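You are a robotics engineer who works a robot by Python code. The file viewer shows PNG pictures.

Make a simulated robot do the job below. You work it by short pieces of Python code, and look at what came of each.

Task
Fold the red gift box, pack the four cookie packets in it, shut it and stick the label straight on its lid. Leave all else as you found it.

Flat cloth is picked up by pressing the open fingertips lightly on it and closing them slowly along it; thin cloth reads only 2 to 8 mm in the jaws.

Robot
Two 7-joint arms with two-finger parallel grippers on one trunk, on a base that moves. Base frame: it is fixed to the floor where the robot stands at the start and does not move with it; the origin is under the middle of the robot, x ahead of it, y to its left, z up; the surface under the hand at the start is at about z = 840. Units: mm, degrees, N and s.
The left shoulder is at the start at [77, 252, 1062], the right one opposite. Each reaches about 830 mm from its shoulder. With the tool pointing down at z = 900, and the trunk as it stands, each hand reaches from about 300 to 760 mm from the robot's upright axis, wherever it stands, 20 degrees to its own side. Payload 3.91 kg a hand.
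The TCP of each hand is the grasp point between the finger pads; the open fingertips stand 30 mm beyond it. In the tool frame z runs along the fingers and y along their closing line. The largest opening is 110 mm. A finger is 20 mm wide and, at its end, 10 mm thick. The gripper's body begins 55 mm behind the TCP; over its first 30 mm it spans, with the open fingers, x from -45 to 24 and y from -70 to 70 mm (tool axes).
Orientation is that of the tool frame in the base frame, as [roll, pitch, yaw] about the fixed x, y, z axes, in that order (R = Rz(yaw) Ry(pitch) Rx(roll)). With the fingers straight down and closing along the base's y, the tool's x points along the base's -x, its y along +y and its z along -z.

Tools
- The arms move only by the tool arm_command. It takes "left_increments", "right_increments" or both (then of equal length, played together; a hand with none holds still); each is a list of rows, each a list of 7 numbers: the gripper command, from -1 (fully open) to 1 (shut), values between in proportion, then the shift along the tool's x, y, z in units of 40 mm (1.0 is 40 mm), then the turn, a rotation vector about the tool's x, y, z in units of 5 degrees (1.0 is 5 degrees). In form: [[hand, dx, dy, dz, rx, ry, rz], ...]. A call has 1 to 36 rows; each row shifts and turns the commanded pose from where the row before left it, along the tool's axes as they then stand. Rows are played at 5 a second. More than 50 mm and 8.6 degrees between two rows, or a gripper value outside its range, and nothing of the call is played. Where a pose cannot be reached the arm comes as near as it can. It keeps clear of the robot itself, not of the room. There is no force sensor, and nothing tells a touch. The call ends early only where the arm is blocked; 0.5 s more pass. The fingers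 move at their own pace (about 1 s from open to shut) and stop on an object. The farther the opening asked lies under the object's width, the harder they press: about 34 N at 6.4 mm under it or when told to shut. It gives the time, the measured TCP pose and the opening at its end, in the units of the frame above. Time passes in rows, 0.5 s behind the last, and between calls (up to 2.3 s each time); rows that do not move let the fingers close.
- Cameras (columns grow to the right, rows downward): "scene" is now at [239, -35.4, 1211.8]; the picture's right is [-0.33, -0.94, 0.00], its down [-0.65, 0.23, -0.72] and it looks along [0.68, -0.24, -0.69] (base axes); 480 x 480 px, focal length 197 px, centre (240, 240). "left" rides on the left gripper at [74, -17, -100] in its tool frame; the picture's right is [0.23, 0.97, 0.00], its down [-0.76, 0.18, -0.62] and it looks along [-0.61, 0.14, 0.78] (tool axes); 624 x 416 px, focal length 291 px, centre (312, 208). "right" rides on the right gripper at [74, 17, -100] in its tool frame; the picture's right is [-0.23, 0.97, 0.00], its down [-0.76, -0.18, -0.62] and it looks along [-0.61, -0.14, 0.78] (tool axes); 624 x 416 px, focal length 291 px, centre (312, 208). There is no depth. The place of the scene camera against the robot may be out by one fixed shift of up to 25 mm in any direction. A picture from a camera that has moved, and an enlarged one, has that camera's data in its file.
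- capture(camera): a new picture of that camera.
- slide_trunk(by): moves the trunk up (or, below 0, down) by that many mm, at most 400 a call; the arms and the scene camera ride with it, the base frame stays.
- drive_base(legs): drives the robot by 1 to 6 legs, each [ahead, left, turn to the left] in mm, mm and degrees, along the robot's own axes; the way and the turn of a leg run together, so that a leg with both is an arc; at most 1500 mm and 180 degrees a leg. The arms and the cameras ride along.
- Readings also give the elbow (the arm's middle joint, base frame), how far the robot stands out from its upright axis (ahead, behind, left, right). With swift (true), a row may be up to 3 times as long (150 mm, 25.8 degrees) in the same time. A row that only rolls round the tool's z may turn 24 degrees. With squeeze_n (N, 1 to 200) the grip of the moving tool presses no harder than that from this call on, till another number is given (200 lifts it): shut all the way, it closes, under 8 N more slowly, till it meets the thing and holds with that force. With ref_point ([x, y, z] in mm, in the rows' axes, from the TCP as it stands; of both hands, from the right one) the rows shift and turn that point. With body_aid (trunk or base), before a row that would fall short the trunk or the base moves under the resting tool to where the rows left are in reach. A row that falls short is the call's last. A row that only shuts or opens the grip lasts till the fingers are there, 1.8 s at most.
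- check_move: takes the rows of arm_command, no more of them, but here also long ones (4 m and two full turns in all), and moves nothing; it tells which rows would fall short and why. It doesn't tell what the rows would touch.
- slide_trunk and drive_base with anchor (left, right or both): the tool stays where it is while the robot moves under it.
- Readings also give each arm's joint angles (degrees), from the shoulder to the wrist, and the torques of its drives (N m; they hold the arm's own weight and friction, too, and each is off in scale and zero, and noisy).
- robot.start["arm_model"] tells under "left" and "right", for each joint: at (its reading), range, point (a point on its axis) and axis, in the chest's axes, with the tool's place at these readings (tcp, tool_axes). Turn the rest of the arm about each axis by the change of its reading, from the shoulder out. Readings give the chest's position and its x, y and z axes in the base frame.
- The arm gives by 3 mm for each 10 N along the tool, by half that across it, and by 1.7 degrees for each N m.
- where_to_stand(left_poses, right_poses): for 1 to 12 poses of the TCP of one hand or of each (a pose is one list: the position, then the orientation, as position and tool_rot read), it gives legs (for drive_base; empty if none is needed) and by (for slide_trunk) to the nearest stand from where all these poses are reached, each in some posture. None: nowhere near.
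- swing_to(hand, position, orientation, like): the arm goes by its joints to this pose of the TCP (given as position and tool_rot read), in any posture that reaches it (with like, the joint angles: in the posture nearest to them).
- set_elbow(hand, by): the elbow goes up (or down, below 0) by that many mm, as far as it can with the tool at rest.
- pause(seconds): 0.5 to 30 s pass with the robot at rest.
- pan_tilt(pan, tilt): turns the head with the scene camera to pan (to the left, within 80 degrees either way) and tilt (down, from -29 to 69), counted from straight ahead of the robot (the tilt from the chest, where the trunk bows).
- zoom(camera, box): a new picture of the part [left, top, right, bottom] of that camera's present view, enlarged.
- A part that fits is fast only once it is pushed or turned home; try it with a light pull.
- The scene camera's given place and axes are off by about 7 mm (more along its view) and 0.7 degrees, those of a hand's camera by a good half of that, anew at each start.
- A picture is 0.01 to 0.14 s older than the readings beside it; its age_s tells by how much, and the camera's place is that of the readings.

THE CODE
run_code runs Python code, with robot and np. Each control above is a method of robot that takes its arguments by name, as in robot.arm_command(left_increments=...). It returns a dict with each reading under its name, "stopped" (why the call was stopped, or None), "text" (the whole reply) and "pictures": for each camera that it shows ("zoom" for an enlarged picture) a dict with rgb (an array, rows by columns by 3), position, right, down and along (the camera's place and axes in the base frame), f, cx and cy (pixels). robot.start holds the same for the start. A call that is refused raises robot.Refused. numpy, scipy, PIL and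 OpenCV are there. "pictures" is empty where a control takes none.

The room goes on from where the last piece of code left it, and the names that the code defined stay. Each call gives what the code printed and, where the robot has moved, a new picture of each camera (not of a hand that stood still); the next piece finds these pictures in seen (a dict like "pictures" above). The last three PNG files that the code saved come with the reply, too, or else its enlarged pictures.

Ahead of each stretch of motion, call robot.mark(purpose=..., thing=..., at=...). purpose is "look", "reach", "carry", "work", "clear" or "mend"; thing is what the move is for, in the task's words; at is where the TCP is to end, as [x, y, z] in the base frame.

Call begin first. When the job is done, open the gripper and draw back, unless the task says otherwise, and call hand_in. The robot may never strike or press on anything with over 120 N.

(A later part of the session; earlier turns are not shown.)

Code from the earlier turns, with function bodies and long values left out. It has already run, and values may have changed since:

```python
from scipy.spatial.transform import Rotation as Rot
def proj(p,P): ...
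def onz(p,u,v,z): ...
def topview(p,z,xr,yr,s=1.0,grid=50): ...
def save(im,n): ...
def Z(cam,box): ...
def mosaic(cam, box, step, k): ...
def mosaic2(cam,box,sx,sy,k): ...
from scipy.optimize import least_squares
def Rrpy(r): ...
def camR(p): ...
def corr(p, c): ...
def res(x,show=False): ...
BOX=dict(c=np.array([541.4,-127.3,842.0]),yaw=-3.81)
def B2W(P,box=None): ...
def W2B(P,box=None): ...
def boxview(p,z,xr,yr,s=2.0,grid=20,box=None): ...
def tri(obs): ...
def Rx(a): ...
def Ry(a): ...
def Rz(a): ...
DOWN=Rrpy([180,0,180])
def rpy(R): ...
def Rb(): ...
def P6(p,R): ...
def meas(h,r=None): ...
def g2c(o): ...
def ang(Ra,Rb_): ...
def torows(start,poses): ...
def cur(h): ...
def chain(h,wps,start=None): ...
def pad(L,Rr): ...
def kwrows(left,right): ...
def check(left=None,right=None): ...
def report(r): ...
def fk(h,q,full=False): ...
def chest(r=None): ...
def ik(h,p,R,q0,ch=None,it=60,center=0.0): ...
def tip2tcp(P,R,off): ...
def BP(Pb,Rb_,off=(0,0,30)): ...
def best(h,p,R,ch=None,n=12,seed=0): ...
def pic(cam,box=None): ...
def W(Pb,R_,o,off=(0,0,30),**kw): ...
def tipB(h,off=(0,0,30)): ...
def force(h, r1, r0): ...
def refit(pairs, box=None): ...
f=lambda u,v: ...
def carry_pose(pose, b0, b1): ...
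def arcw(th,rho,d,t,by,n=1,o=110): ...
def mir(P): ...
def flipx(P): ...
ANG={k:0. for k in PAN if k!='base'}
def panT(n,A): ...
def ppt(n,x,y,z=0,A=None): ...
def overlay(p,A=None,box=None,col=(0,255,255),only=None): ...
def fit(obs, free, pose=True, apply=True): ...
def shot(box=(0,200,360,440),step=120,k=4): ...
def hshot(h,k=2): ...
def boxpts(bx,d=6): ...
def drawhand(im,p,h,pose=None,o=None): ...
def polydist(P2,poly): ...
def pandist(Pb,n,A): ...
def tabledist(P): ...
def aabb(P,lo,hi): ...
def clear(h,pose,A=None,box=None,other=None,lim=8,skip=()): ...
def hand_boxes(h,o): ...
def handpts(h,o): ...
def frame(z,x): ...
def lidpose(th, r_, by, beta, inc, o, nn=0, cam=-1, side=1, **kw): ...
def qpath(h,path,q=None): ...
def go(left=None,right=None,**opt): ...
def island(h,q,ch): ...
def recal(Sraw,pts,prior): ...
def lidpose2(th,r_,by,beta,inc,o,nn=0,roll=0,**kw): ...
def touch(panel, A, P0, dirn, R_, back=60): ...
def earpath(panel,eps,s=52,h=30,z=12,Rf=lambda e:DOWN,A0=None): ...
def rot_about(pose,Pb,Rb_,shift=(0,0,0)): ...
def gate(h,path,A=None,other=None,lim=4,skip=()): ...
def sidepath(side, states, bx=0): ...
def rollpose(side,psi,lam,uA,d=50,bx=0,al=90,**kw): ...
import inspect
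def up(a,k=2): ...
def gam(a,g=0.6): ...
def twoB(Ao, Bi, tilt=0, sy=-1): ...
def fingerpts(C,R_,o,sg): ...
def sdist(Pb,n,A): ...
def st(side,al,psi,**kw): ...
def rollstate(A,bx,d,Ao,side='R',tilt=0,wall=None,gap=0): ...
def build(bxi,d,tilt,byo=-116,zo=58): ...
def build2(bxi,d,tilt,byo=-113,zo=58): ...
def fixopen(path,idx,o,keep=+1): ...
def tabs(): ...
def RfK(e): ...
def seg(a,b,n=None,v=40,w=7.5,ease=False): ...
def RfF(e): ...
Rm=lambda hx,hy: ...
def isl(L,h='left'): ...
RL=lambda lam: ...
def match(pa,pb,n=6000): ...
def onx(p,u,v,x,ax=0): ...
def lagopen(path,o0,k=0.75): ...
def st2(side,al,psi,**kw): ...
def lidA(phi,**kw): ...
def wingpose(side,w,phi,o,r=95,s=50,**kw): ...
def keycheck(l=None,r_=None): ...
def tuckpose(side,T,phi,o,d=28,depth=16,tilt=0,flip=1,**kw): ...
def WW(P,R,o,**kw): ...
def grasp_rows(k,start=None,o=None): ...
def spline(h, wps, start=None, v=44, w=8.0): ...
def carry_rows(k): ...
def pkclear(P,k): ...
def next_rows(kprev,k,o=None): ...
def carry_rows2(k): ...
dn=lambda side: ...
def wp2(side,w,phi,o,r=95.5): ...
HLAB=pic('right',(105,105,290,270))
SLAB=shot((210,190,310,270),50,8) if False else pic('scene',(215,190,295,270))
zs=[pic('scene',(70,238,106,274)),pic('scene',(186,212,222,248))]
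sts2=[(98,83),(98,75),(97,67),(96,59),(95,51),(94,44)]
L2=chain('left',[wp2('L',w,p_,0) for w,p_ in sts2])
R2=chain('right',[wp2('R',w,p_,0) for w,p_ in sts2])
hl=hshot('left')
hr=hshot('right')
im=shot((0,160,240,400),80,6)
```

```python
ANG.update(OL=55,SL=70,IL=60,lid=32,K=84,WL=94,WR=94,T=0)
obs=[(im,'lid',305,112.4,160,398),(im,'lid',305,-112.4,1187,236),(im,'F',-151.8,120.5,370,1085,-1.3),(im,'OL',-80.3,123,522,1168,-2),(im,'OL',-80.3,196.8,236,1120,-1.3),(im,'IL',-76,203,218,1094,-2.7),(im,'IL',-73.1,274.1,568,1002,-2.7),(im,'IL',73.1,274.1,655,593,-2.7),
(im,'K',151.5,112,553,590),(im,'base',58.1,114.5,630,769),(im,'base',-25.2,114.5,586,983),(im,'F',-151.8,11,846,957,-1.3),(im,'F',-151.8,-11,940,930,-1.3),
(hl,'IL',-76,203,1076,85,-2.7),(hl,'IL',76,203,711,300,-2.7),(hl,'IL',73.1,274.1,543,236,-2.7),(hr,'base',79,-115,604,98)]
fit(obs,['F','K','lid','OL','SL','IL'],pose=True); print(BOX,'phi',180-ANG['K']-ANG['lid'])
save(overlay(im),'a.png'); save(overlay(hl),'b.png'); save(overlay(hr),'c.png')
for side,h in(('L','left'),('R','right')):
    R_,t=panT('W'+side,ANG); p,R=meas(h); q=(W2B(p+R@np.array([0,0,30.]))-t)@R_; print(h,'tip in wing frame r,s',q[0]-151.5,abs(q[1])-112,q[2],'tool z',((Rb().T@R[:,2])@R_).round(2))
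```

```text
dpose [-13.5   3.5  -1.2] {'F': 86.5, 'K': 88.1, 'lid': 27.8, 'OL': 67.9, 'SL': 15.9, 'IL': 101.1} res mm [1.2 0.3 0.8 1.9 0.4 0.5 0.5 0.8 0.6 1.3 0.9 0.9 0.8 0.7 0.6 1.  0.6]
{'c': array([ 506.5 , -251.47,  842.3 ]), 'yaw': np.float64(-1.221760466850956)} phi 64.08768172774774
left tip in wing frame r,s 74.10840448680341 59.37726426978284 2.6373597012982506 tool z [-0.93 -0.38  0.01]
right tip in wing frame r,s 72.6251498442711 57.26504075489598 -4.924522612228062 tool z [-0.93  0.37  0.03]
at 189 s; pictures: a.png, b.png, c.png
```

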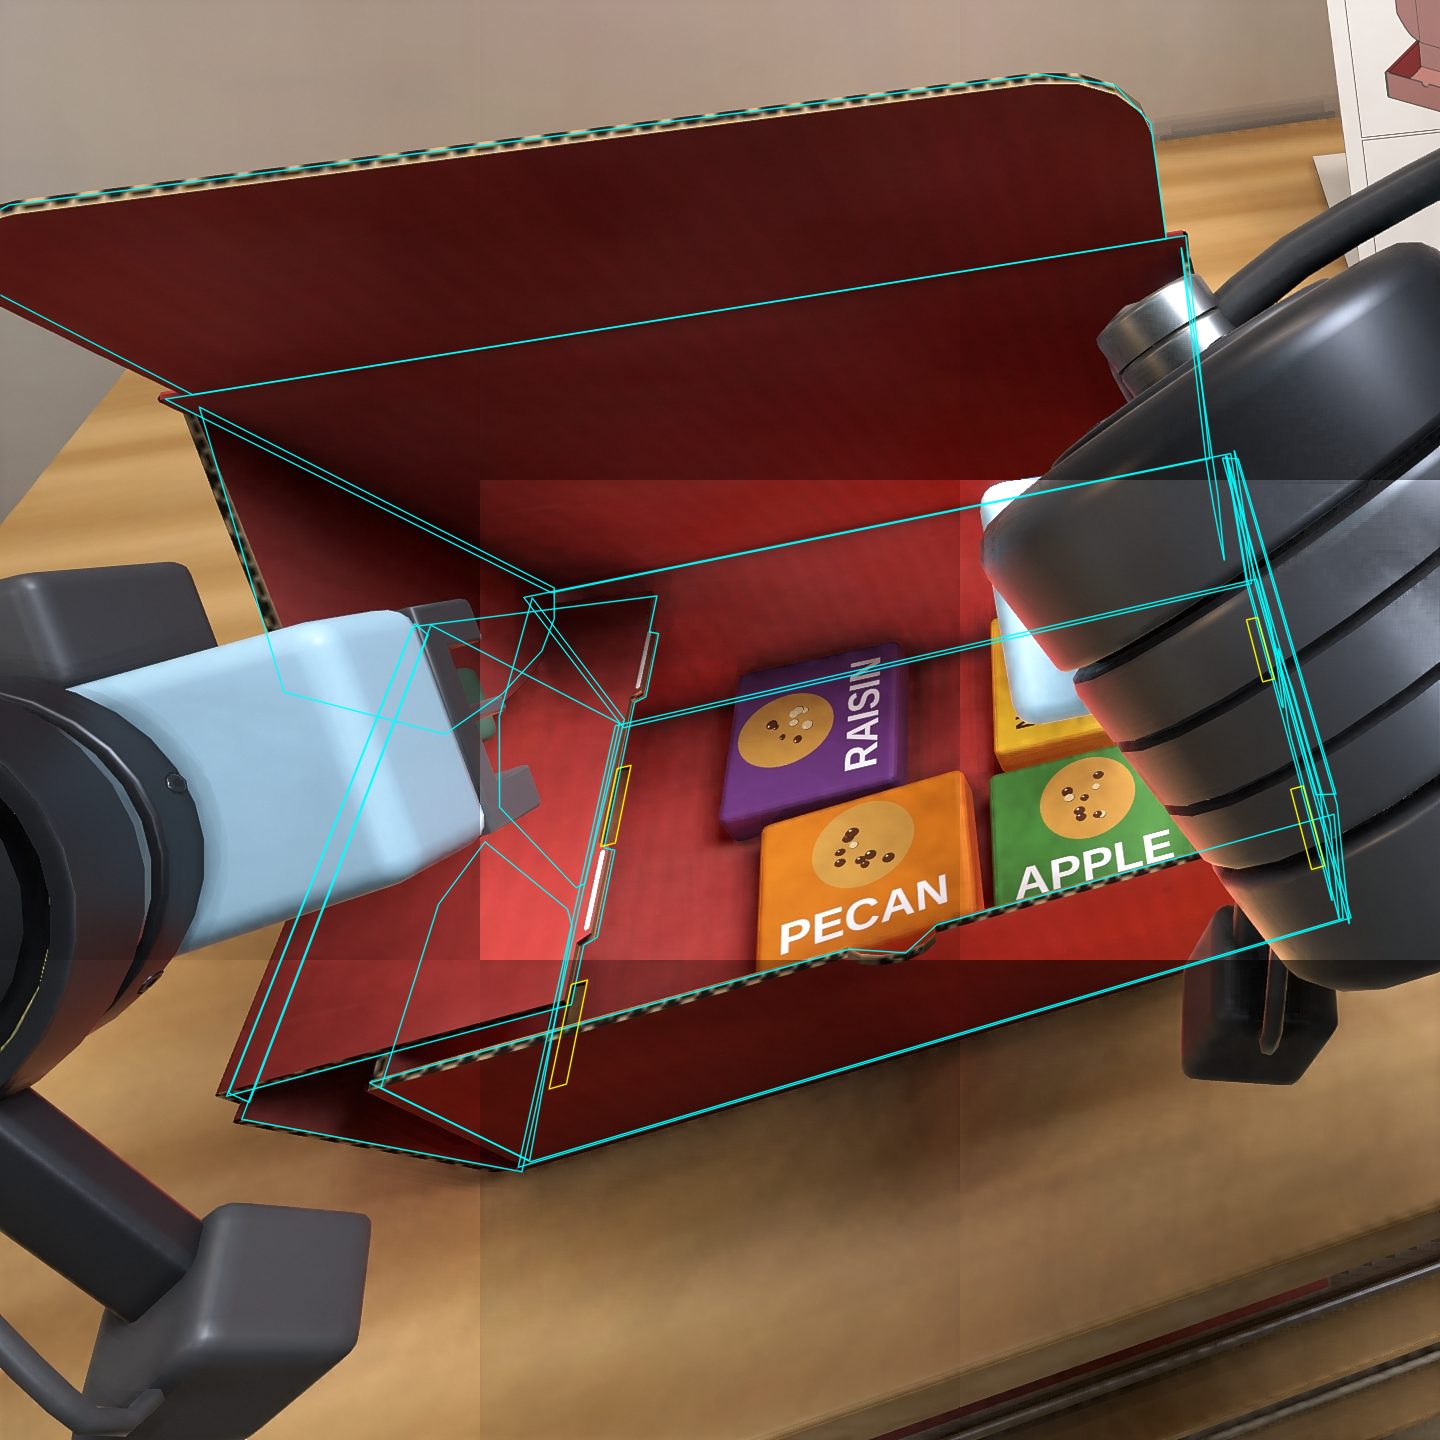

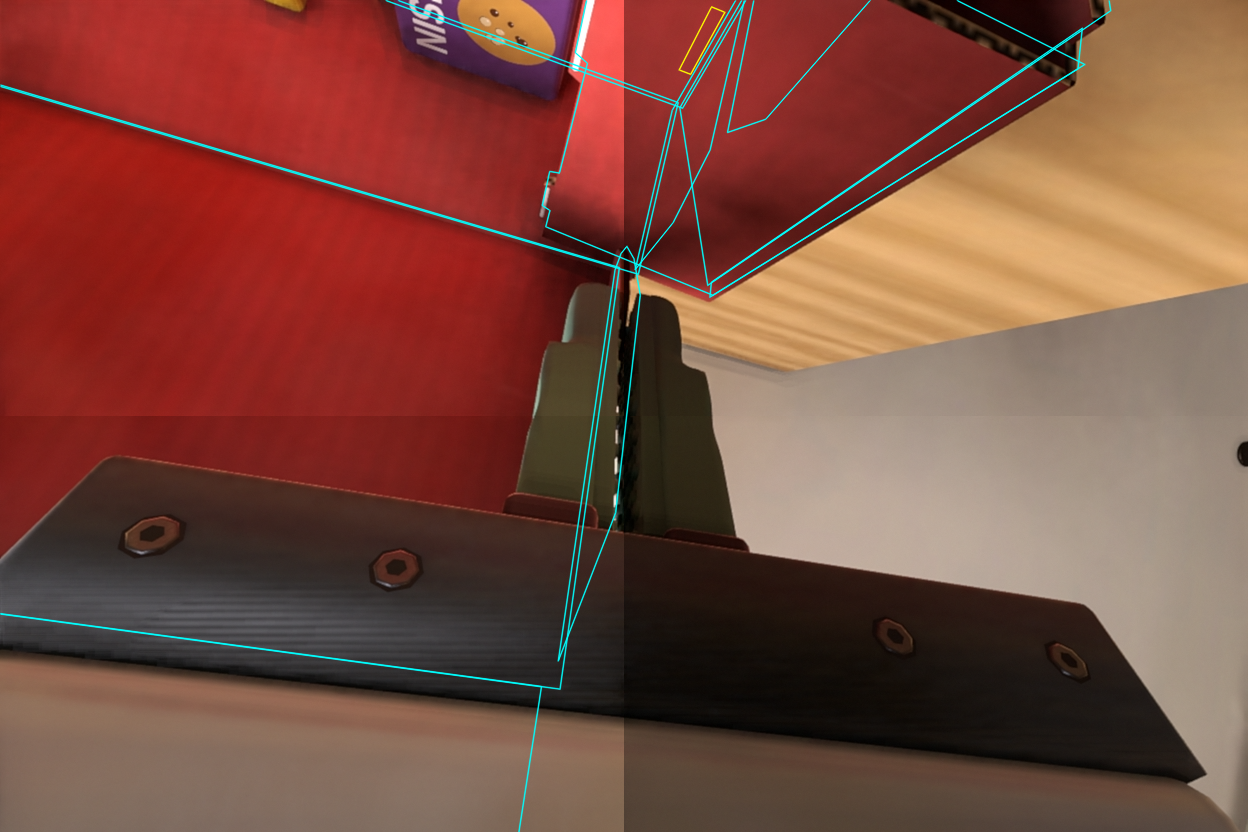

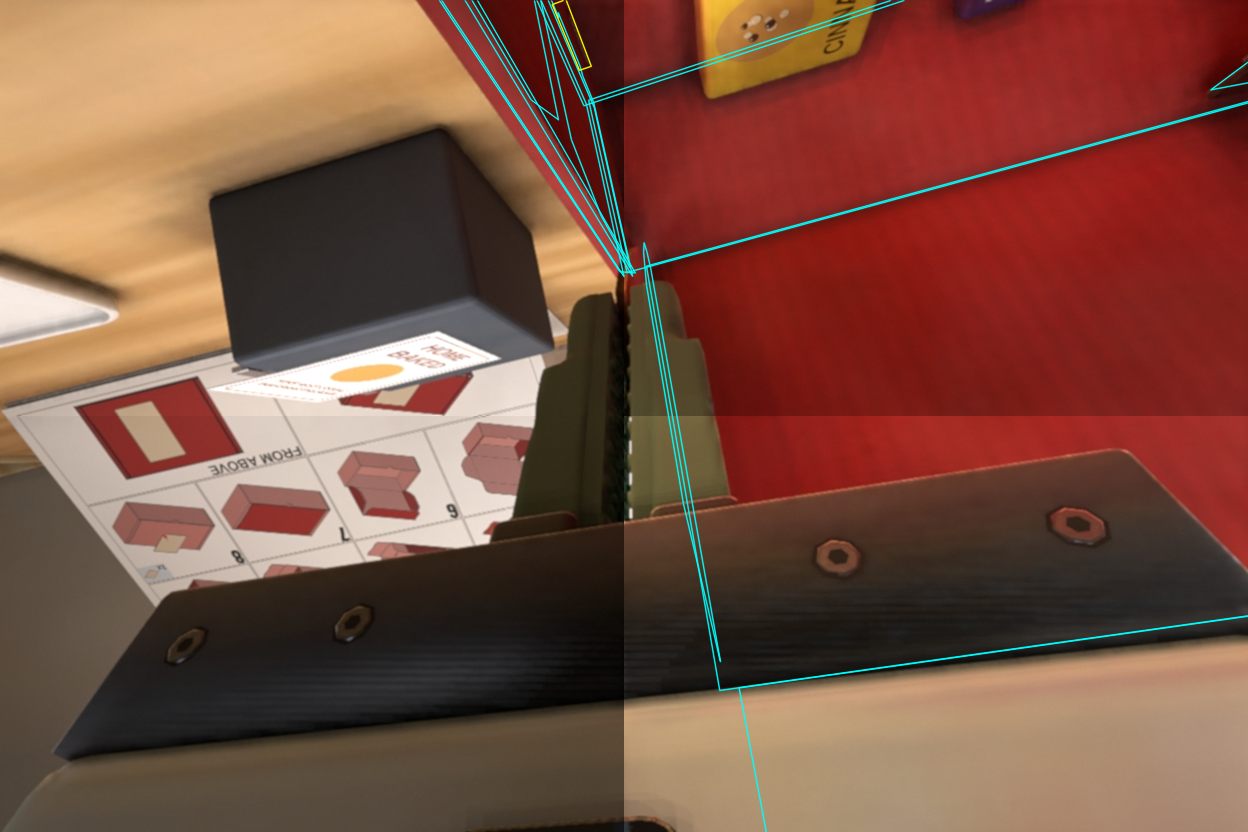

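```python
for n_,pp in dict(raisin=[(750,662),(897,643),(903,775),(722,822)],pecan=[(763,826),(963,772),(757,960),(975,905)],apple=[(992,775),(996,900)],cinn=[(993,622),(997,752)]).items():
    print(n_,[W2B(onz(im,u,v,860))[:2].round(0).tolist() for u,v in pp])
za=pic('right',(200,0,380,160)); save(np.vstack([gam(za['rgb'],.5),overlay(za)]),'a.png')
zb=pic('left',(250,80,370,160)); save(np.vstack([gam(zb['rgb'],.5),overlay(zb)]),'b.png')
```

```text
raisin [[79.0, 70.0], [72.0, 17.0], [10.0, 14.0], [9.0, 72.0]]
pecan [[4.0, 59.0], [5.0, -6.0], [-45.0, 56.0], [-47.0, -8.0]]
apple [[1.0, -15.0], [-47.0, -15.0]]
cinn [[72.0, -19.0], [10.0, -18.0]]
at 189 s; pictures: a.png, b.png
```

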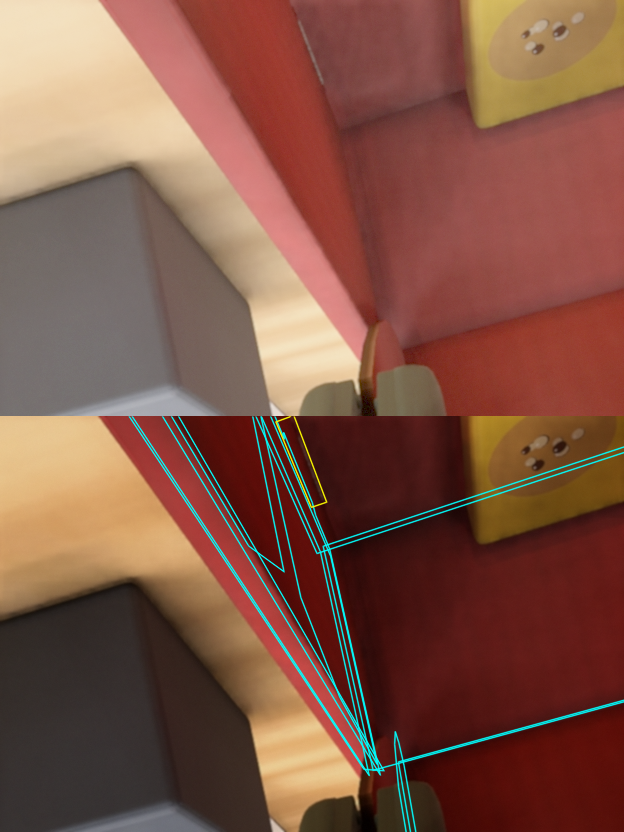

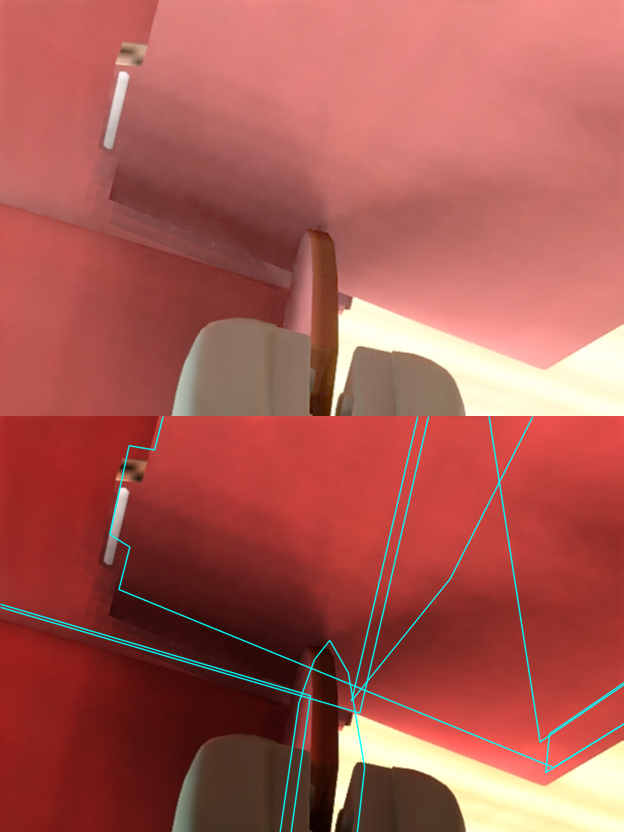

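```python
ANG.update(K=87)
OFF={'left':np.zeros(3),'right':np.zeros(3)}
P={}
for side,h in(('L','left'),('R','right')):
    p,R=meas(h); a=(p+[0,0,0.5],R,0.0)
    tgt=wingpose(side,93,84,8,r=95,s=51)
    mid=wingpose(side,92,72,8,r=86,s=53)
    P[h]=[a,(a[0]+[1,0,2],R,8.0)]+spline(h,[mid,tgt],start=(a[0]+[1,0,2],R,8.0),v=22,w=7)
L,Rr=pad(P['left'],P['right']); print(len(L))
for a,b_ in zip(L,Rr): print(W2B(a[0]+a[1]@np.array([0,0,30.])).round(0),W2B(b_[0]+b_[1]@np.array([0,0,30.])).round(0),(Rb().T@a[1][:,2]).round(2))
r=check(L,Rr)
```

```text
9
[ -4. 104. 113.] [  -2. -112.  112.] [ 0.74  0.02 -0.67]
[ -3. 104. 115.] [  -1. -112.  114.] [ 0.74  0.02 -0.67]
[ -4. 106. 115.] [  -2. -112.  115.] [ 0.67  0.01 -0.74]
[ -3. 108. 118.] [  -1. -111.  120.] [ 0.59  0.01 -0.81]
[ -1. 109. 123.] [   1. -111.  126.] [ 0.5   0.   -0.87]
[  2. 110. 129.] [   5. -111.  134.] [ 0.41  0.   -0.91]
[  6. 110. 137.] [  11. -110.  145.] [ 0.31  0.   -0.95]
[ 12. 110. 147.] [  22. -110.  161.] [ 0.21  0.   -0.98]
[ 22. 110. 161.] [  22. -110.  161.] [ 0.1  -0.   -0.99]
every row is in reach
at 189 s; pictures: scene
```

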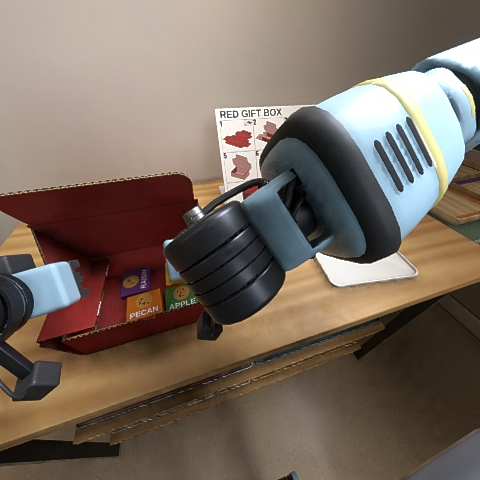

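```python
ANG.update(K=88.1)
Hb=ppt('K',151.5,0,-1); Hw=B2W(Hb); ax=Rb()@np.array([0,1,0.]); print(Hb)
def swing(pose,deg,dz=0):
    D=Rot.from_rotvec(np.radians(deg)*ax).as_matrix(); return Hw+D@(pose[0]-Hw)+[0,0,dz],D@pose[1]
pr=meas('right'); pl_=meas('left')
degs=[0,3,9,16,23,30,36,40]
Rr=[(*swing(pr,d,0.5+d/40*1.5),0.0) for d in degs]
L=[(*swing(pl_,d,0.5),0.0 if i==0 else 7.0) for i,d in enumerate(degs[:6])]
a=L[-1]; print(W2B(a[0]+a[1]@np.array([0,0,30.])).round(0),(Rb().T@a[1][:,2]).round(2))
L+=chain('left',[W((22,122,160),Ry(-12)@DOWN,36,n=1),W((2,128,175),Ry(-9)@DOWN,50,n=1)],start=a)
print(len(L),len(Rr)); print(W2B(Rr[-1][0]+Rr[-1][1]@np.array([0,0,30.])).round(0))
r=check(L,Rr)
```

```text
[81.4   0.   71.46]
[ 28. 104. 150.] [ 0.31  0.02 -0.95]
8 8
[  43. -112.  158.]
every row is in reach
at 189 s; pictures: scene
```

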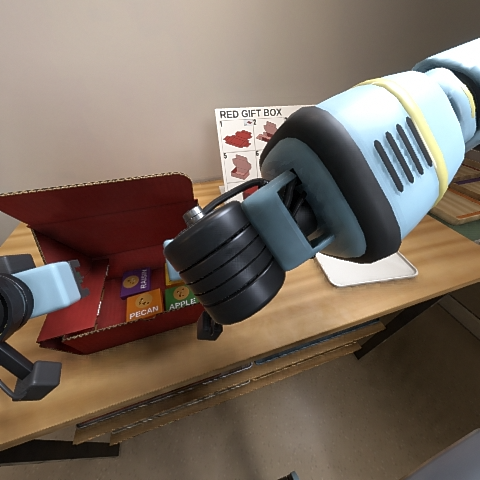

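```python
robot.mark(purpose='mend',thing='lid and sprung left wall of the red gift box',at=[float(v) for v in Rr[-1][0]])
r=go(L,Rr,squeeze_n=10)
ANG.update(K=85); ANG.update(lidA(104,WL=50,WR=89,OL=50,SL=20,IL=60))
im=shot((0,120,240,360),80,6); hl=hshot('left'); hr=hshot('right'); save(overlay(im),'a.png'); save(overlay(hl),'b.png'); save(overlay(hr),'c.png')
```

```text
left B [ -4.5 128.5 202.4] meas-cmd [-1.8  0.5 -2.2] rot [ 0.1 -0.2 -0.2] open 49.8 q [151.1, 39.9, -97.4, 105.0, 105.9, -91.2, 63.0]
right B [  38.6 -111.7  187.5] meas-cmd [-0.7  0.4 -0.1] rot [ 0.1 -0.2 -0.1] open 2.6 q [146.7, 19.7, -97.0, 88.1, 105.6, -88.8, 71.9]
t 190.7 stopped None chest [60.0, -301.2, 1074.0]
at 191 s; pictures: scene, right, left, a.png, b.png, c.png
```

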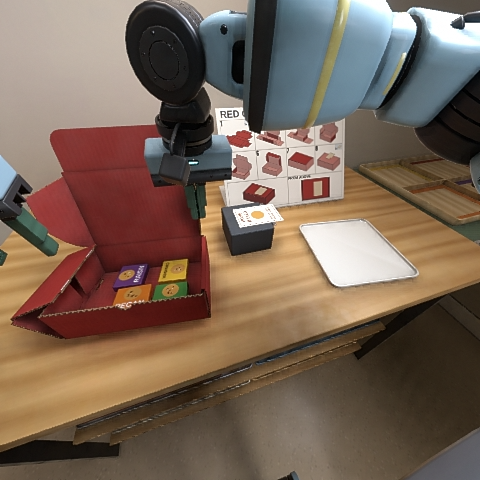

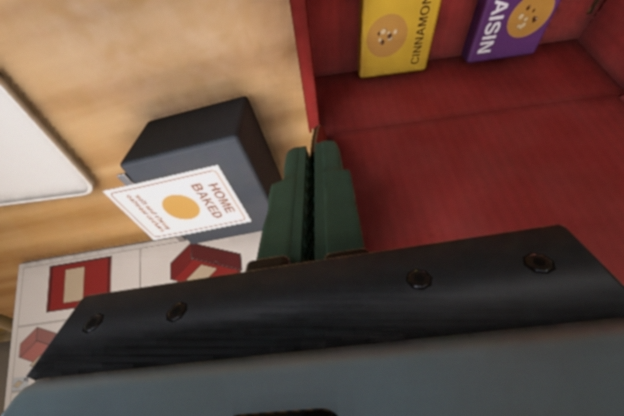

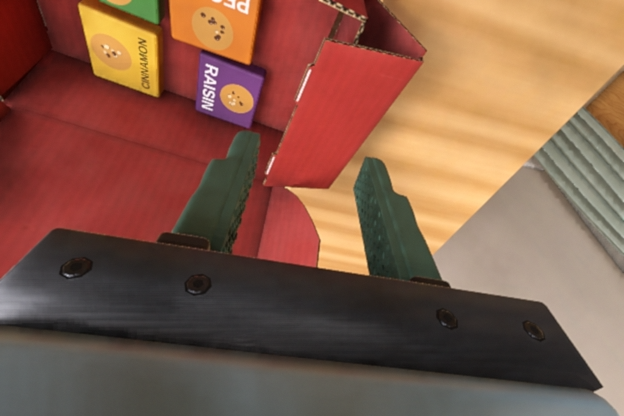

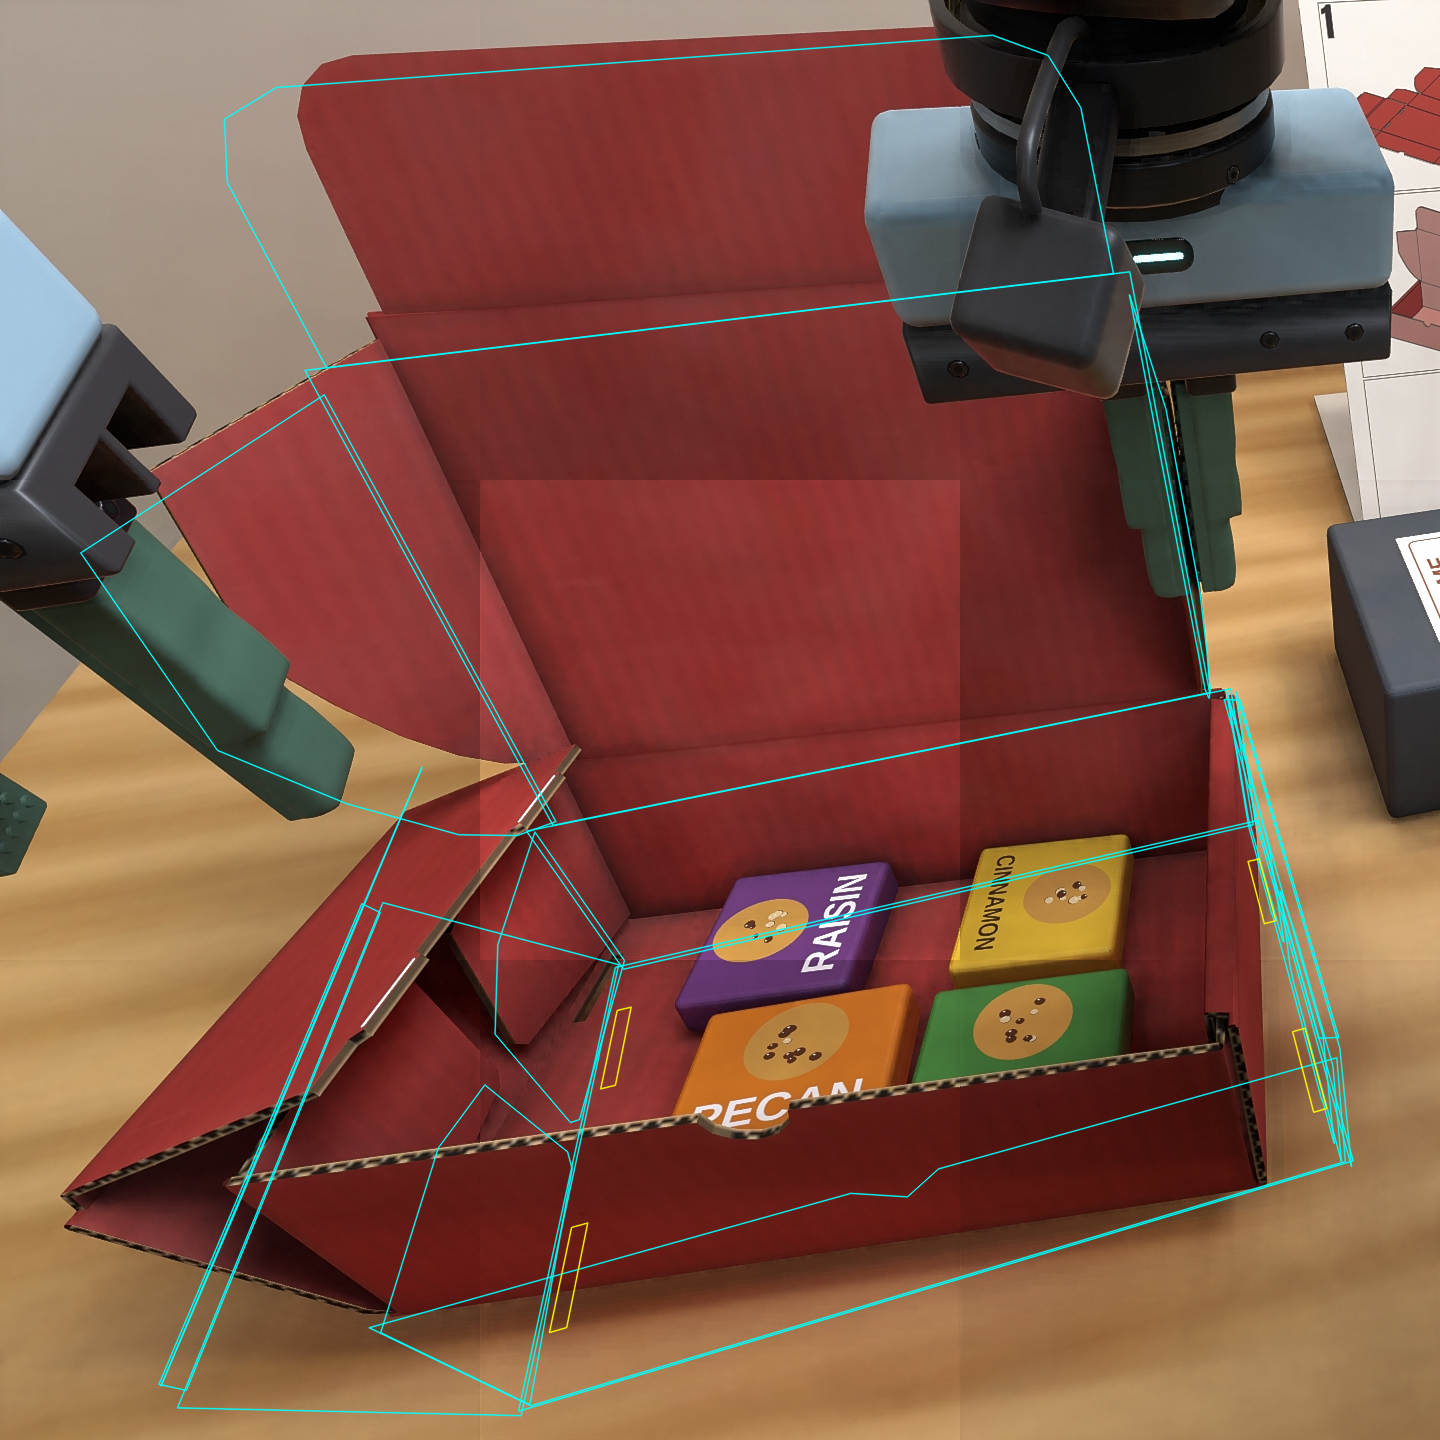

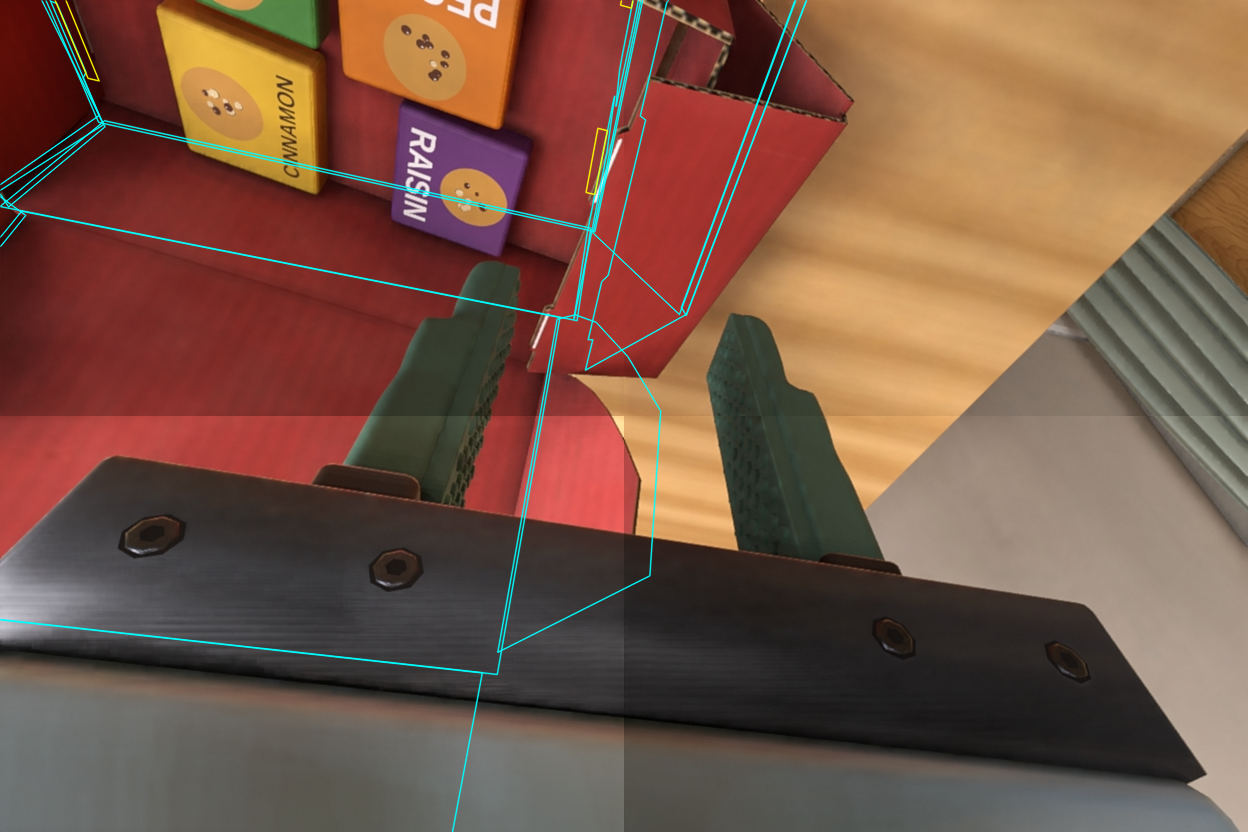

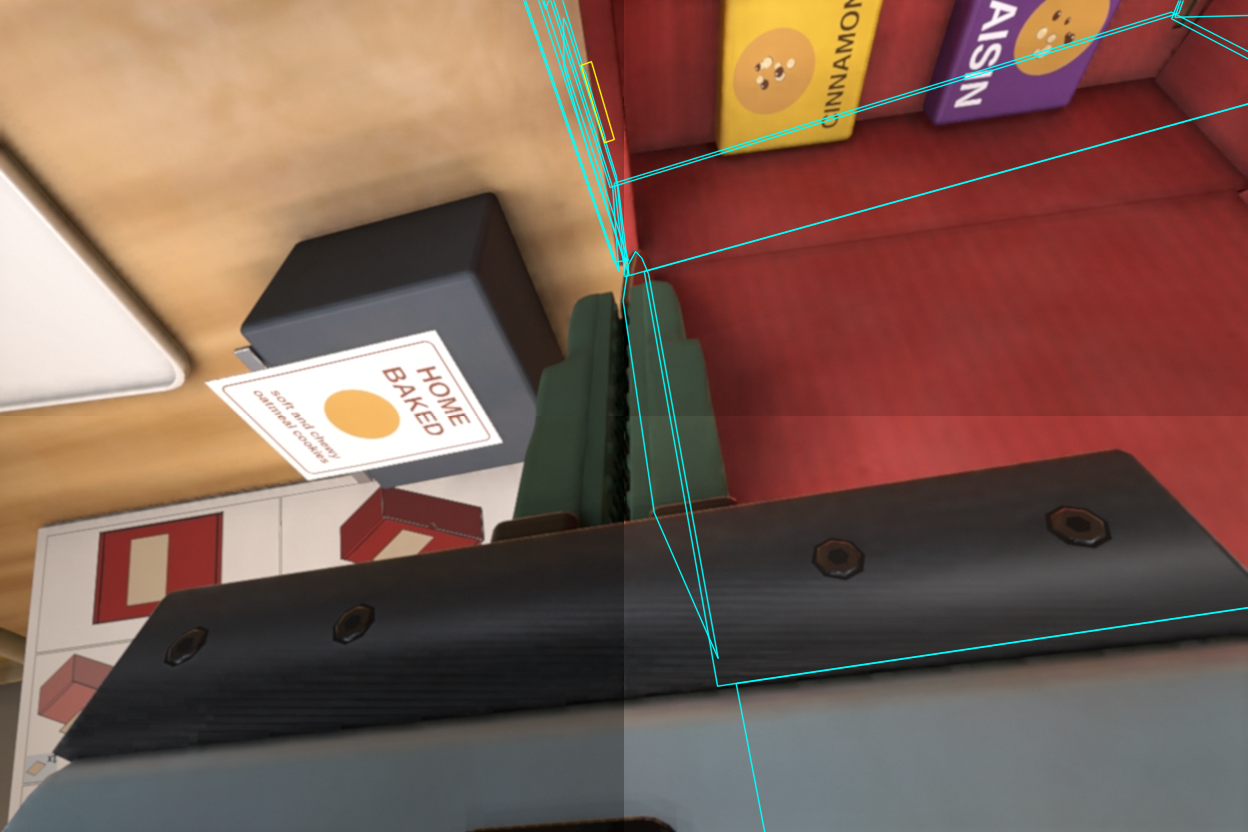

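```python
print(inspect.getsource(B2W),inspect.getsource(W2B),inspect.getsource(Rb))
def fit6(obs,free,tilt=True):
    def unpack(x):
        R=Rz(BOX['yaw']+x[3])@Rot.from_rotvec(np.radians([x[4],x[5],0])).as_matrix(); c=BOX['c']+x[:3]; A=dict(ANG)
        for i,k in enumerate(free): A[k]=x[6+i]
        return c,R,A
    def rs(x):
        c,R,A=unpack(x); r=[]
        for o in obs:
            p=o[0]; P=c+R@ppt(o[1],o[2],o[3],o[6] if len(o)>6 else 0,A)
            r+=list((proj(p,P)-[o[4],o[5]])*((P-p['position'])@p['along'])/p['f'])
        return np.r_[r,x[[2,4,5]]*(0.01 if tilt else 100),(x[6:]-x0[6:])*0.002]
    x0=np.r_[np.zeros(6),[ANG[k] for k in free]]; s=least_squares(rs,x0); c,R,A=unpack(s.x)
    print('c',c.round(1),'yaw',round(BOX['yaw']+s.x[3],1),'roll,pitch',s.x[4:6].round(1),{k:round(float(A[k]),1) for k in free},'res',np.abs(s.fun[:2*len(obs)]).reshape(-1,2).max(1).round(1))
    print('corner heights',[round(float((c+R@[sx*80,sy*124,0])[2]-842.3),1) for sx,sy in((-1,1),(-1,-1),(1,1),(1,-1))])
    return c,BOX['yaw']+s.x[3],A
obs=[(im,'lid',305,112.4,367,313),(im,'F',-151.8,120.5,226,1186,-1.3),(im,'F',-151.8,-120.5,1222,1046,-1.3),(im,'OL',-80.3,123,392,1313,-2),(im,'OR',-80.3,-123,1265,1184,-2),(im,'OL',-80.3,196.8,66,1225,-1.3),(im,'IL',-76,203,63,1196,-2.7),(im,'IL',-73.1,274.1,318,1093,-1.3),(im,'IL',73.1,274.1,578,747,-1.3),
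(im,'base',79,120,630,918),(im,'base',25.2,114.5,586,1020),(im,'F',-151.8,11,700,1120,-1.3),(im,'F',-151.8,-11,790,1106,-1.3),(im,'WL',276.4,175.7,150,473),(im,'KL',82.3,191,527,1044),(im,'KL',133.8,195,449,936),
(hl,'IL',-76,203,848,121,-2.7),(hl,'IL',76,203,656,378,-2.7),(hl,'IL',73.1,274.1,527,372,-2.7),(hl,'IL',-73.1,274.1,651,80,-2.7),(hl,'OL',-80.3,196.8,853,102,-1.3),(hl,'F',-151.8,120.5,733,40,-1.3),(hl,'WL',219.2,175.7,641,481),(hl,'base',79,-115,104,104),
(hr,'base',79,120,1155,78),(hr,'base',79,-115,631,152),(hr,'K',151.5,112,1240,188)]
c,ya,A=fit6(obs,['F','K','lid','OL','SL','IL','WL','KL'])
```

```text
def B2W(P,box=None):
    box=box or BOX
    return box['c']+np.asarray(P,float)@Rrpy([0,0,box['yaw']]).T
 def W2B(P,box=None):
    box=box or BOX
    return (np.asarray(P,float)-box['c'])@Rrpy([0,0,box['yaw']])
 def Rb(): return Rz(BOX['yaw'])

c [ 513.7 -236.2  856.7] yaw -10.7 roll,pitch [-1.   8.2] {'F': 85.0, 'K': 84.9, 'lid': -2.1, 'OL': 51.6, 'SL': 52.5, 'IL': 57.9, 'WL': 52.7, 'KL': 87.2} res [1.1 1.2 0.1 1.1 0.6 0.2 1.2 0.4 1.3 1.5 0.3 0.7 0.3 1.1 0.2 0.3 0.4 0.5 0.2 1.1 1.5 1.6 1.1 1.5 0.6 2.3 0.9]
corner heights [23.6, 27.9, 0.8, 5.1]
at 191 s; pictures: none, as the robot has not moved
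```

```python
Rt=Rz(ya)@Rot.from_rotvec(np.radians([-1.0,8.2,0])).as_matrix(); ANG.update(A)
be=c+Rt@np.array([80,0,0.]); cf=be-Rz(ya)@np.array([80,0,0.]); cf[2]=842.3
BOX.update(c=cf,yaw=ya); print(BOX)
p,R=meas('right')
# hand pose in the lid's frame
Rl,tl=panT('lid',ANG); Rw=Rt@Rl; tw=c+Rt@tl
pl=(p-tw)@Rw; Rh=Rw.T@R
w0=np.degrees(np.arctan2(Rh[2,1],-Rh[1,1]*-1)); print('closing line in lid frame',Rh[:,1].round(2),'tip',(pl+Rh@np.array([0,0,30.])).round(1))
w0=np.degrees(np.arctan2(abs(Rh[1,1]),Rh[2,1])); print(w0)
def held(lid,w):
    A_=dict(ANG); A_['lid']=lid; A_['WR']=w; A0=dict(ANG); A0['WR']=w0
    R0,t0=panT('WR',A0); R1,t1=panT('WR',A_); Rl0,tl0=panT('lid',A0)
    pb=Rl0@pl+tl0; Rb_=Rl0@Rh
    return B2W(R1@(R0.T@(pb-t0))+t1),Rb()@R1@R0.T@Rb_
a=held(0,w0); b_=held(3,w0-8); c_=held(4,w0-16); d_=held(4,56)
Rr=chain('right',[(*a,0.0,dict(n=2)),(*b_,0.0,dict(n=1)),(*c_,0.0,dict(n=1)),(*d_,12.0,dict(n=1))])
ANG.update(lid=4,WR=53)
for x_ in Rr: print(W2B(x_[0]+x_[1]@np.array([0,0,30.])).round(0),(Rb().T@x_[1][:,2]).round(2),(Rb().T@x_[1][:,0]).round(2))
xo=(Rb().T@d_[1][:,0]); tip=W2B(d_[0]+d_[1]@np.array([0,0,30.]))
Rd=Rb().T@d_[1]
Rr+=spline('right',[W(tip+xo*22+[0,0,2],Rd,24),W((-8,-160,140),Rz(18)@Ry(-14)@DOWN,28),W((-28,-128,108),Rz(2)@Ry(-14)@DOWN,30)],start=Rr[-1],v=35)
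for i,w_ in enumerate(Rr[4:]): print(i+4,W2B(w_[0]+w_[1]@np.array([0,0,30.])).round(0),clear('right',w_,ANG,other=cur('left'),lim=8))
r=check(None,Rr)
```

```text
{'c': array([ 512.88, -236.1 ,  842.3 ]), 'yaw': np.float64(-10.658917107782914)}
closing line in lid frame [0.01 0.99 0.11] tip [ 221.4 -121.8   58.1]
83.62136282159277
[  45. -121.  152.] [ 0.22  0.04 -0.97] [-0.97 -0.1  -0.23]
[  33. -122.  146.] [ 0.31  0.05 -0.95] [-0.94 -0.1  -0.32]
[  32. -126.  145.] [ 0.33  0.08 -0.94] [-0.93 -0.16 -0.34]
[  31. -130.  143.] [ 0.35  0.11 -0.93] [-0.9  -0.23 -0.37]
[  33. -138.  142.] [ 0.35  0.16 -0.92] [-0.86 -0.35 -0.38]
[  36. -143.  142.] [ 0.33  0.19 -0.92] [-0.82 -0.43 -0.38]
[  39. -148.  142.] [ 0.31  0.23 -0.92] [-0.77 -0.51 -0.38]
4 [  33. -138.  142.] {'tip-WR': 0.0, 'fing-WR': 0.0}
5 [  36. -143.  142.] {'tip-WR': 0.0, 'fing-WR': 0.0}
6 [  39. -148.  142.] {'tip-WR': 4.1, 'fing-WR': 4.4}
7 [  16. -161.  136.] {}
8 [   2. -162.  138.] {}
9 [  -8. -160.  140.] {}
10 [ -18. -148.  130.] {}
11 [ -28. -128.  108.] {}
every row is in reach
at 191 s; pictures: scene
```

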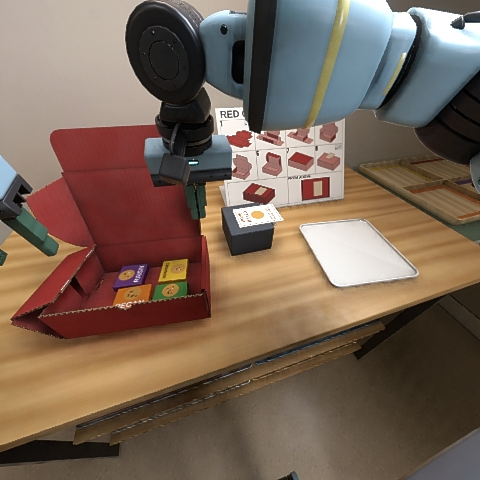

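```python
A_=dict(ANG); A_['lid']=12
cl=clear('left',cur('left'),A_,lim=15); print(cl, tipB('left'))
if min(cl.values(),default=99)>4:
    robot.mark(purpose='mend',thing='red gift box, set flat and take hold of its right wall',at=[float(v) for v in Rr[-1][0]])
    r=go(None,Rr)
    im=shot((0,120,240,360),80,6); hl=hshot('left'); hr=hshot('right'); save(overlay(im),'a.png'); save(overlay(hl),'b.png'); save(overlay(hr),'c.png')
```

```text
{} [-24.2 110.6 172.8]
left B [-28.7 109.3 202.2] meas-cmd [-1.6 -0.3 -2.4] rot [ 0.1 -0.2 -0.2] open 49.8 q [151.0, 39.8, -97.5, 105.0, 105.8, -91.1, 63.1]
right B [ -36.6 -127.8  136. ] meas-cmd [-1.3  0.5 -1.1] rot [-0.  -0.1 -0.1] open 35.5 q [149.3, 21.9, -101.1, 113.2, 98.9, -81.8, 97.8]
t 194.1 stopped None chest [59.9, -301.4, 1074.3]
at 194 s; pictures: scene, right, a.png, b.png, c.png
```

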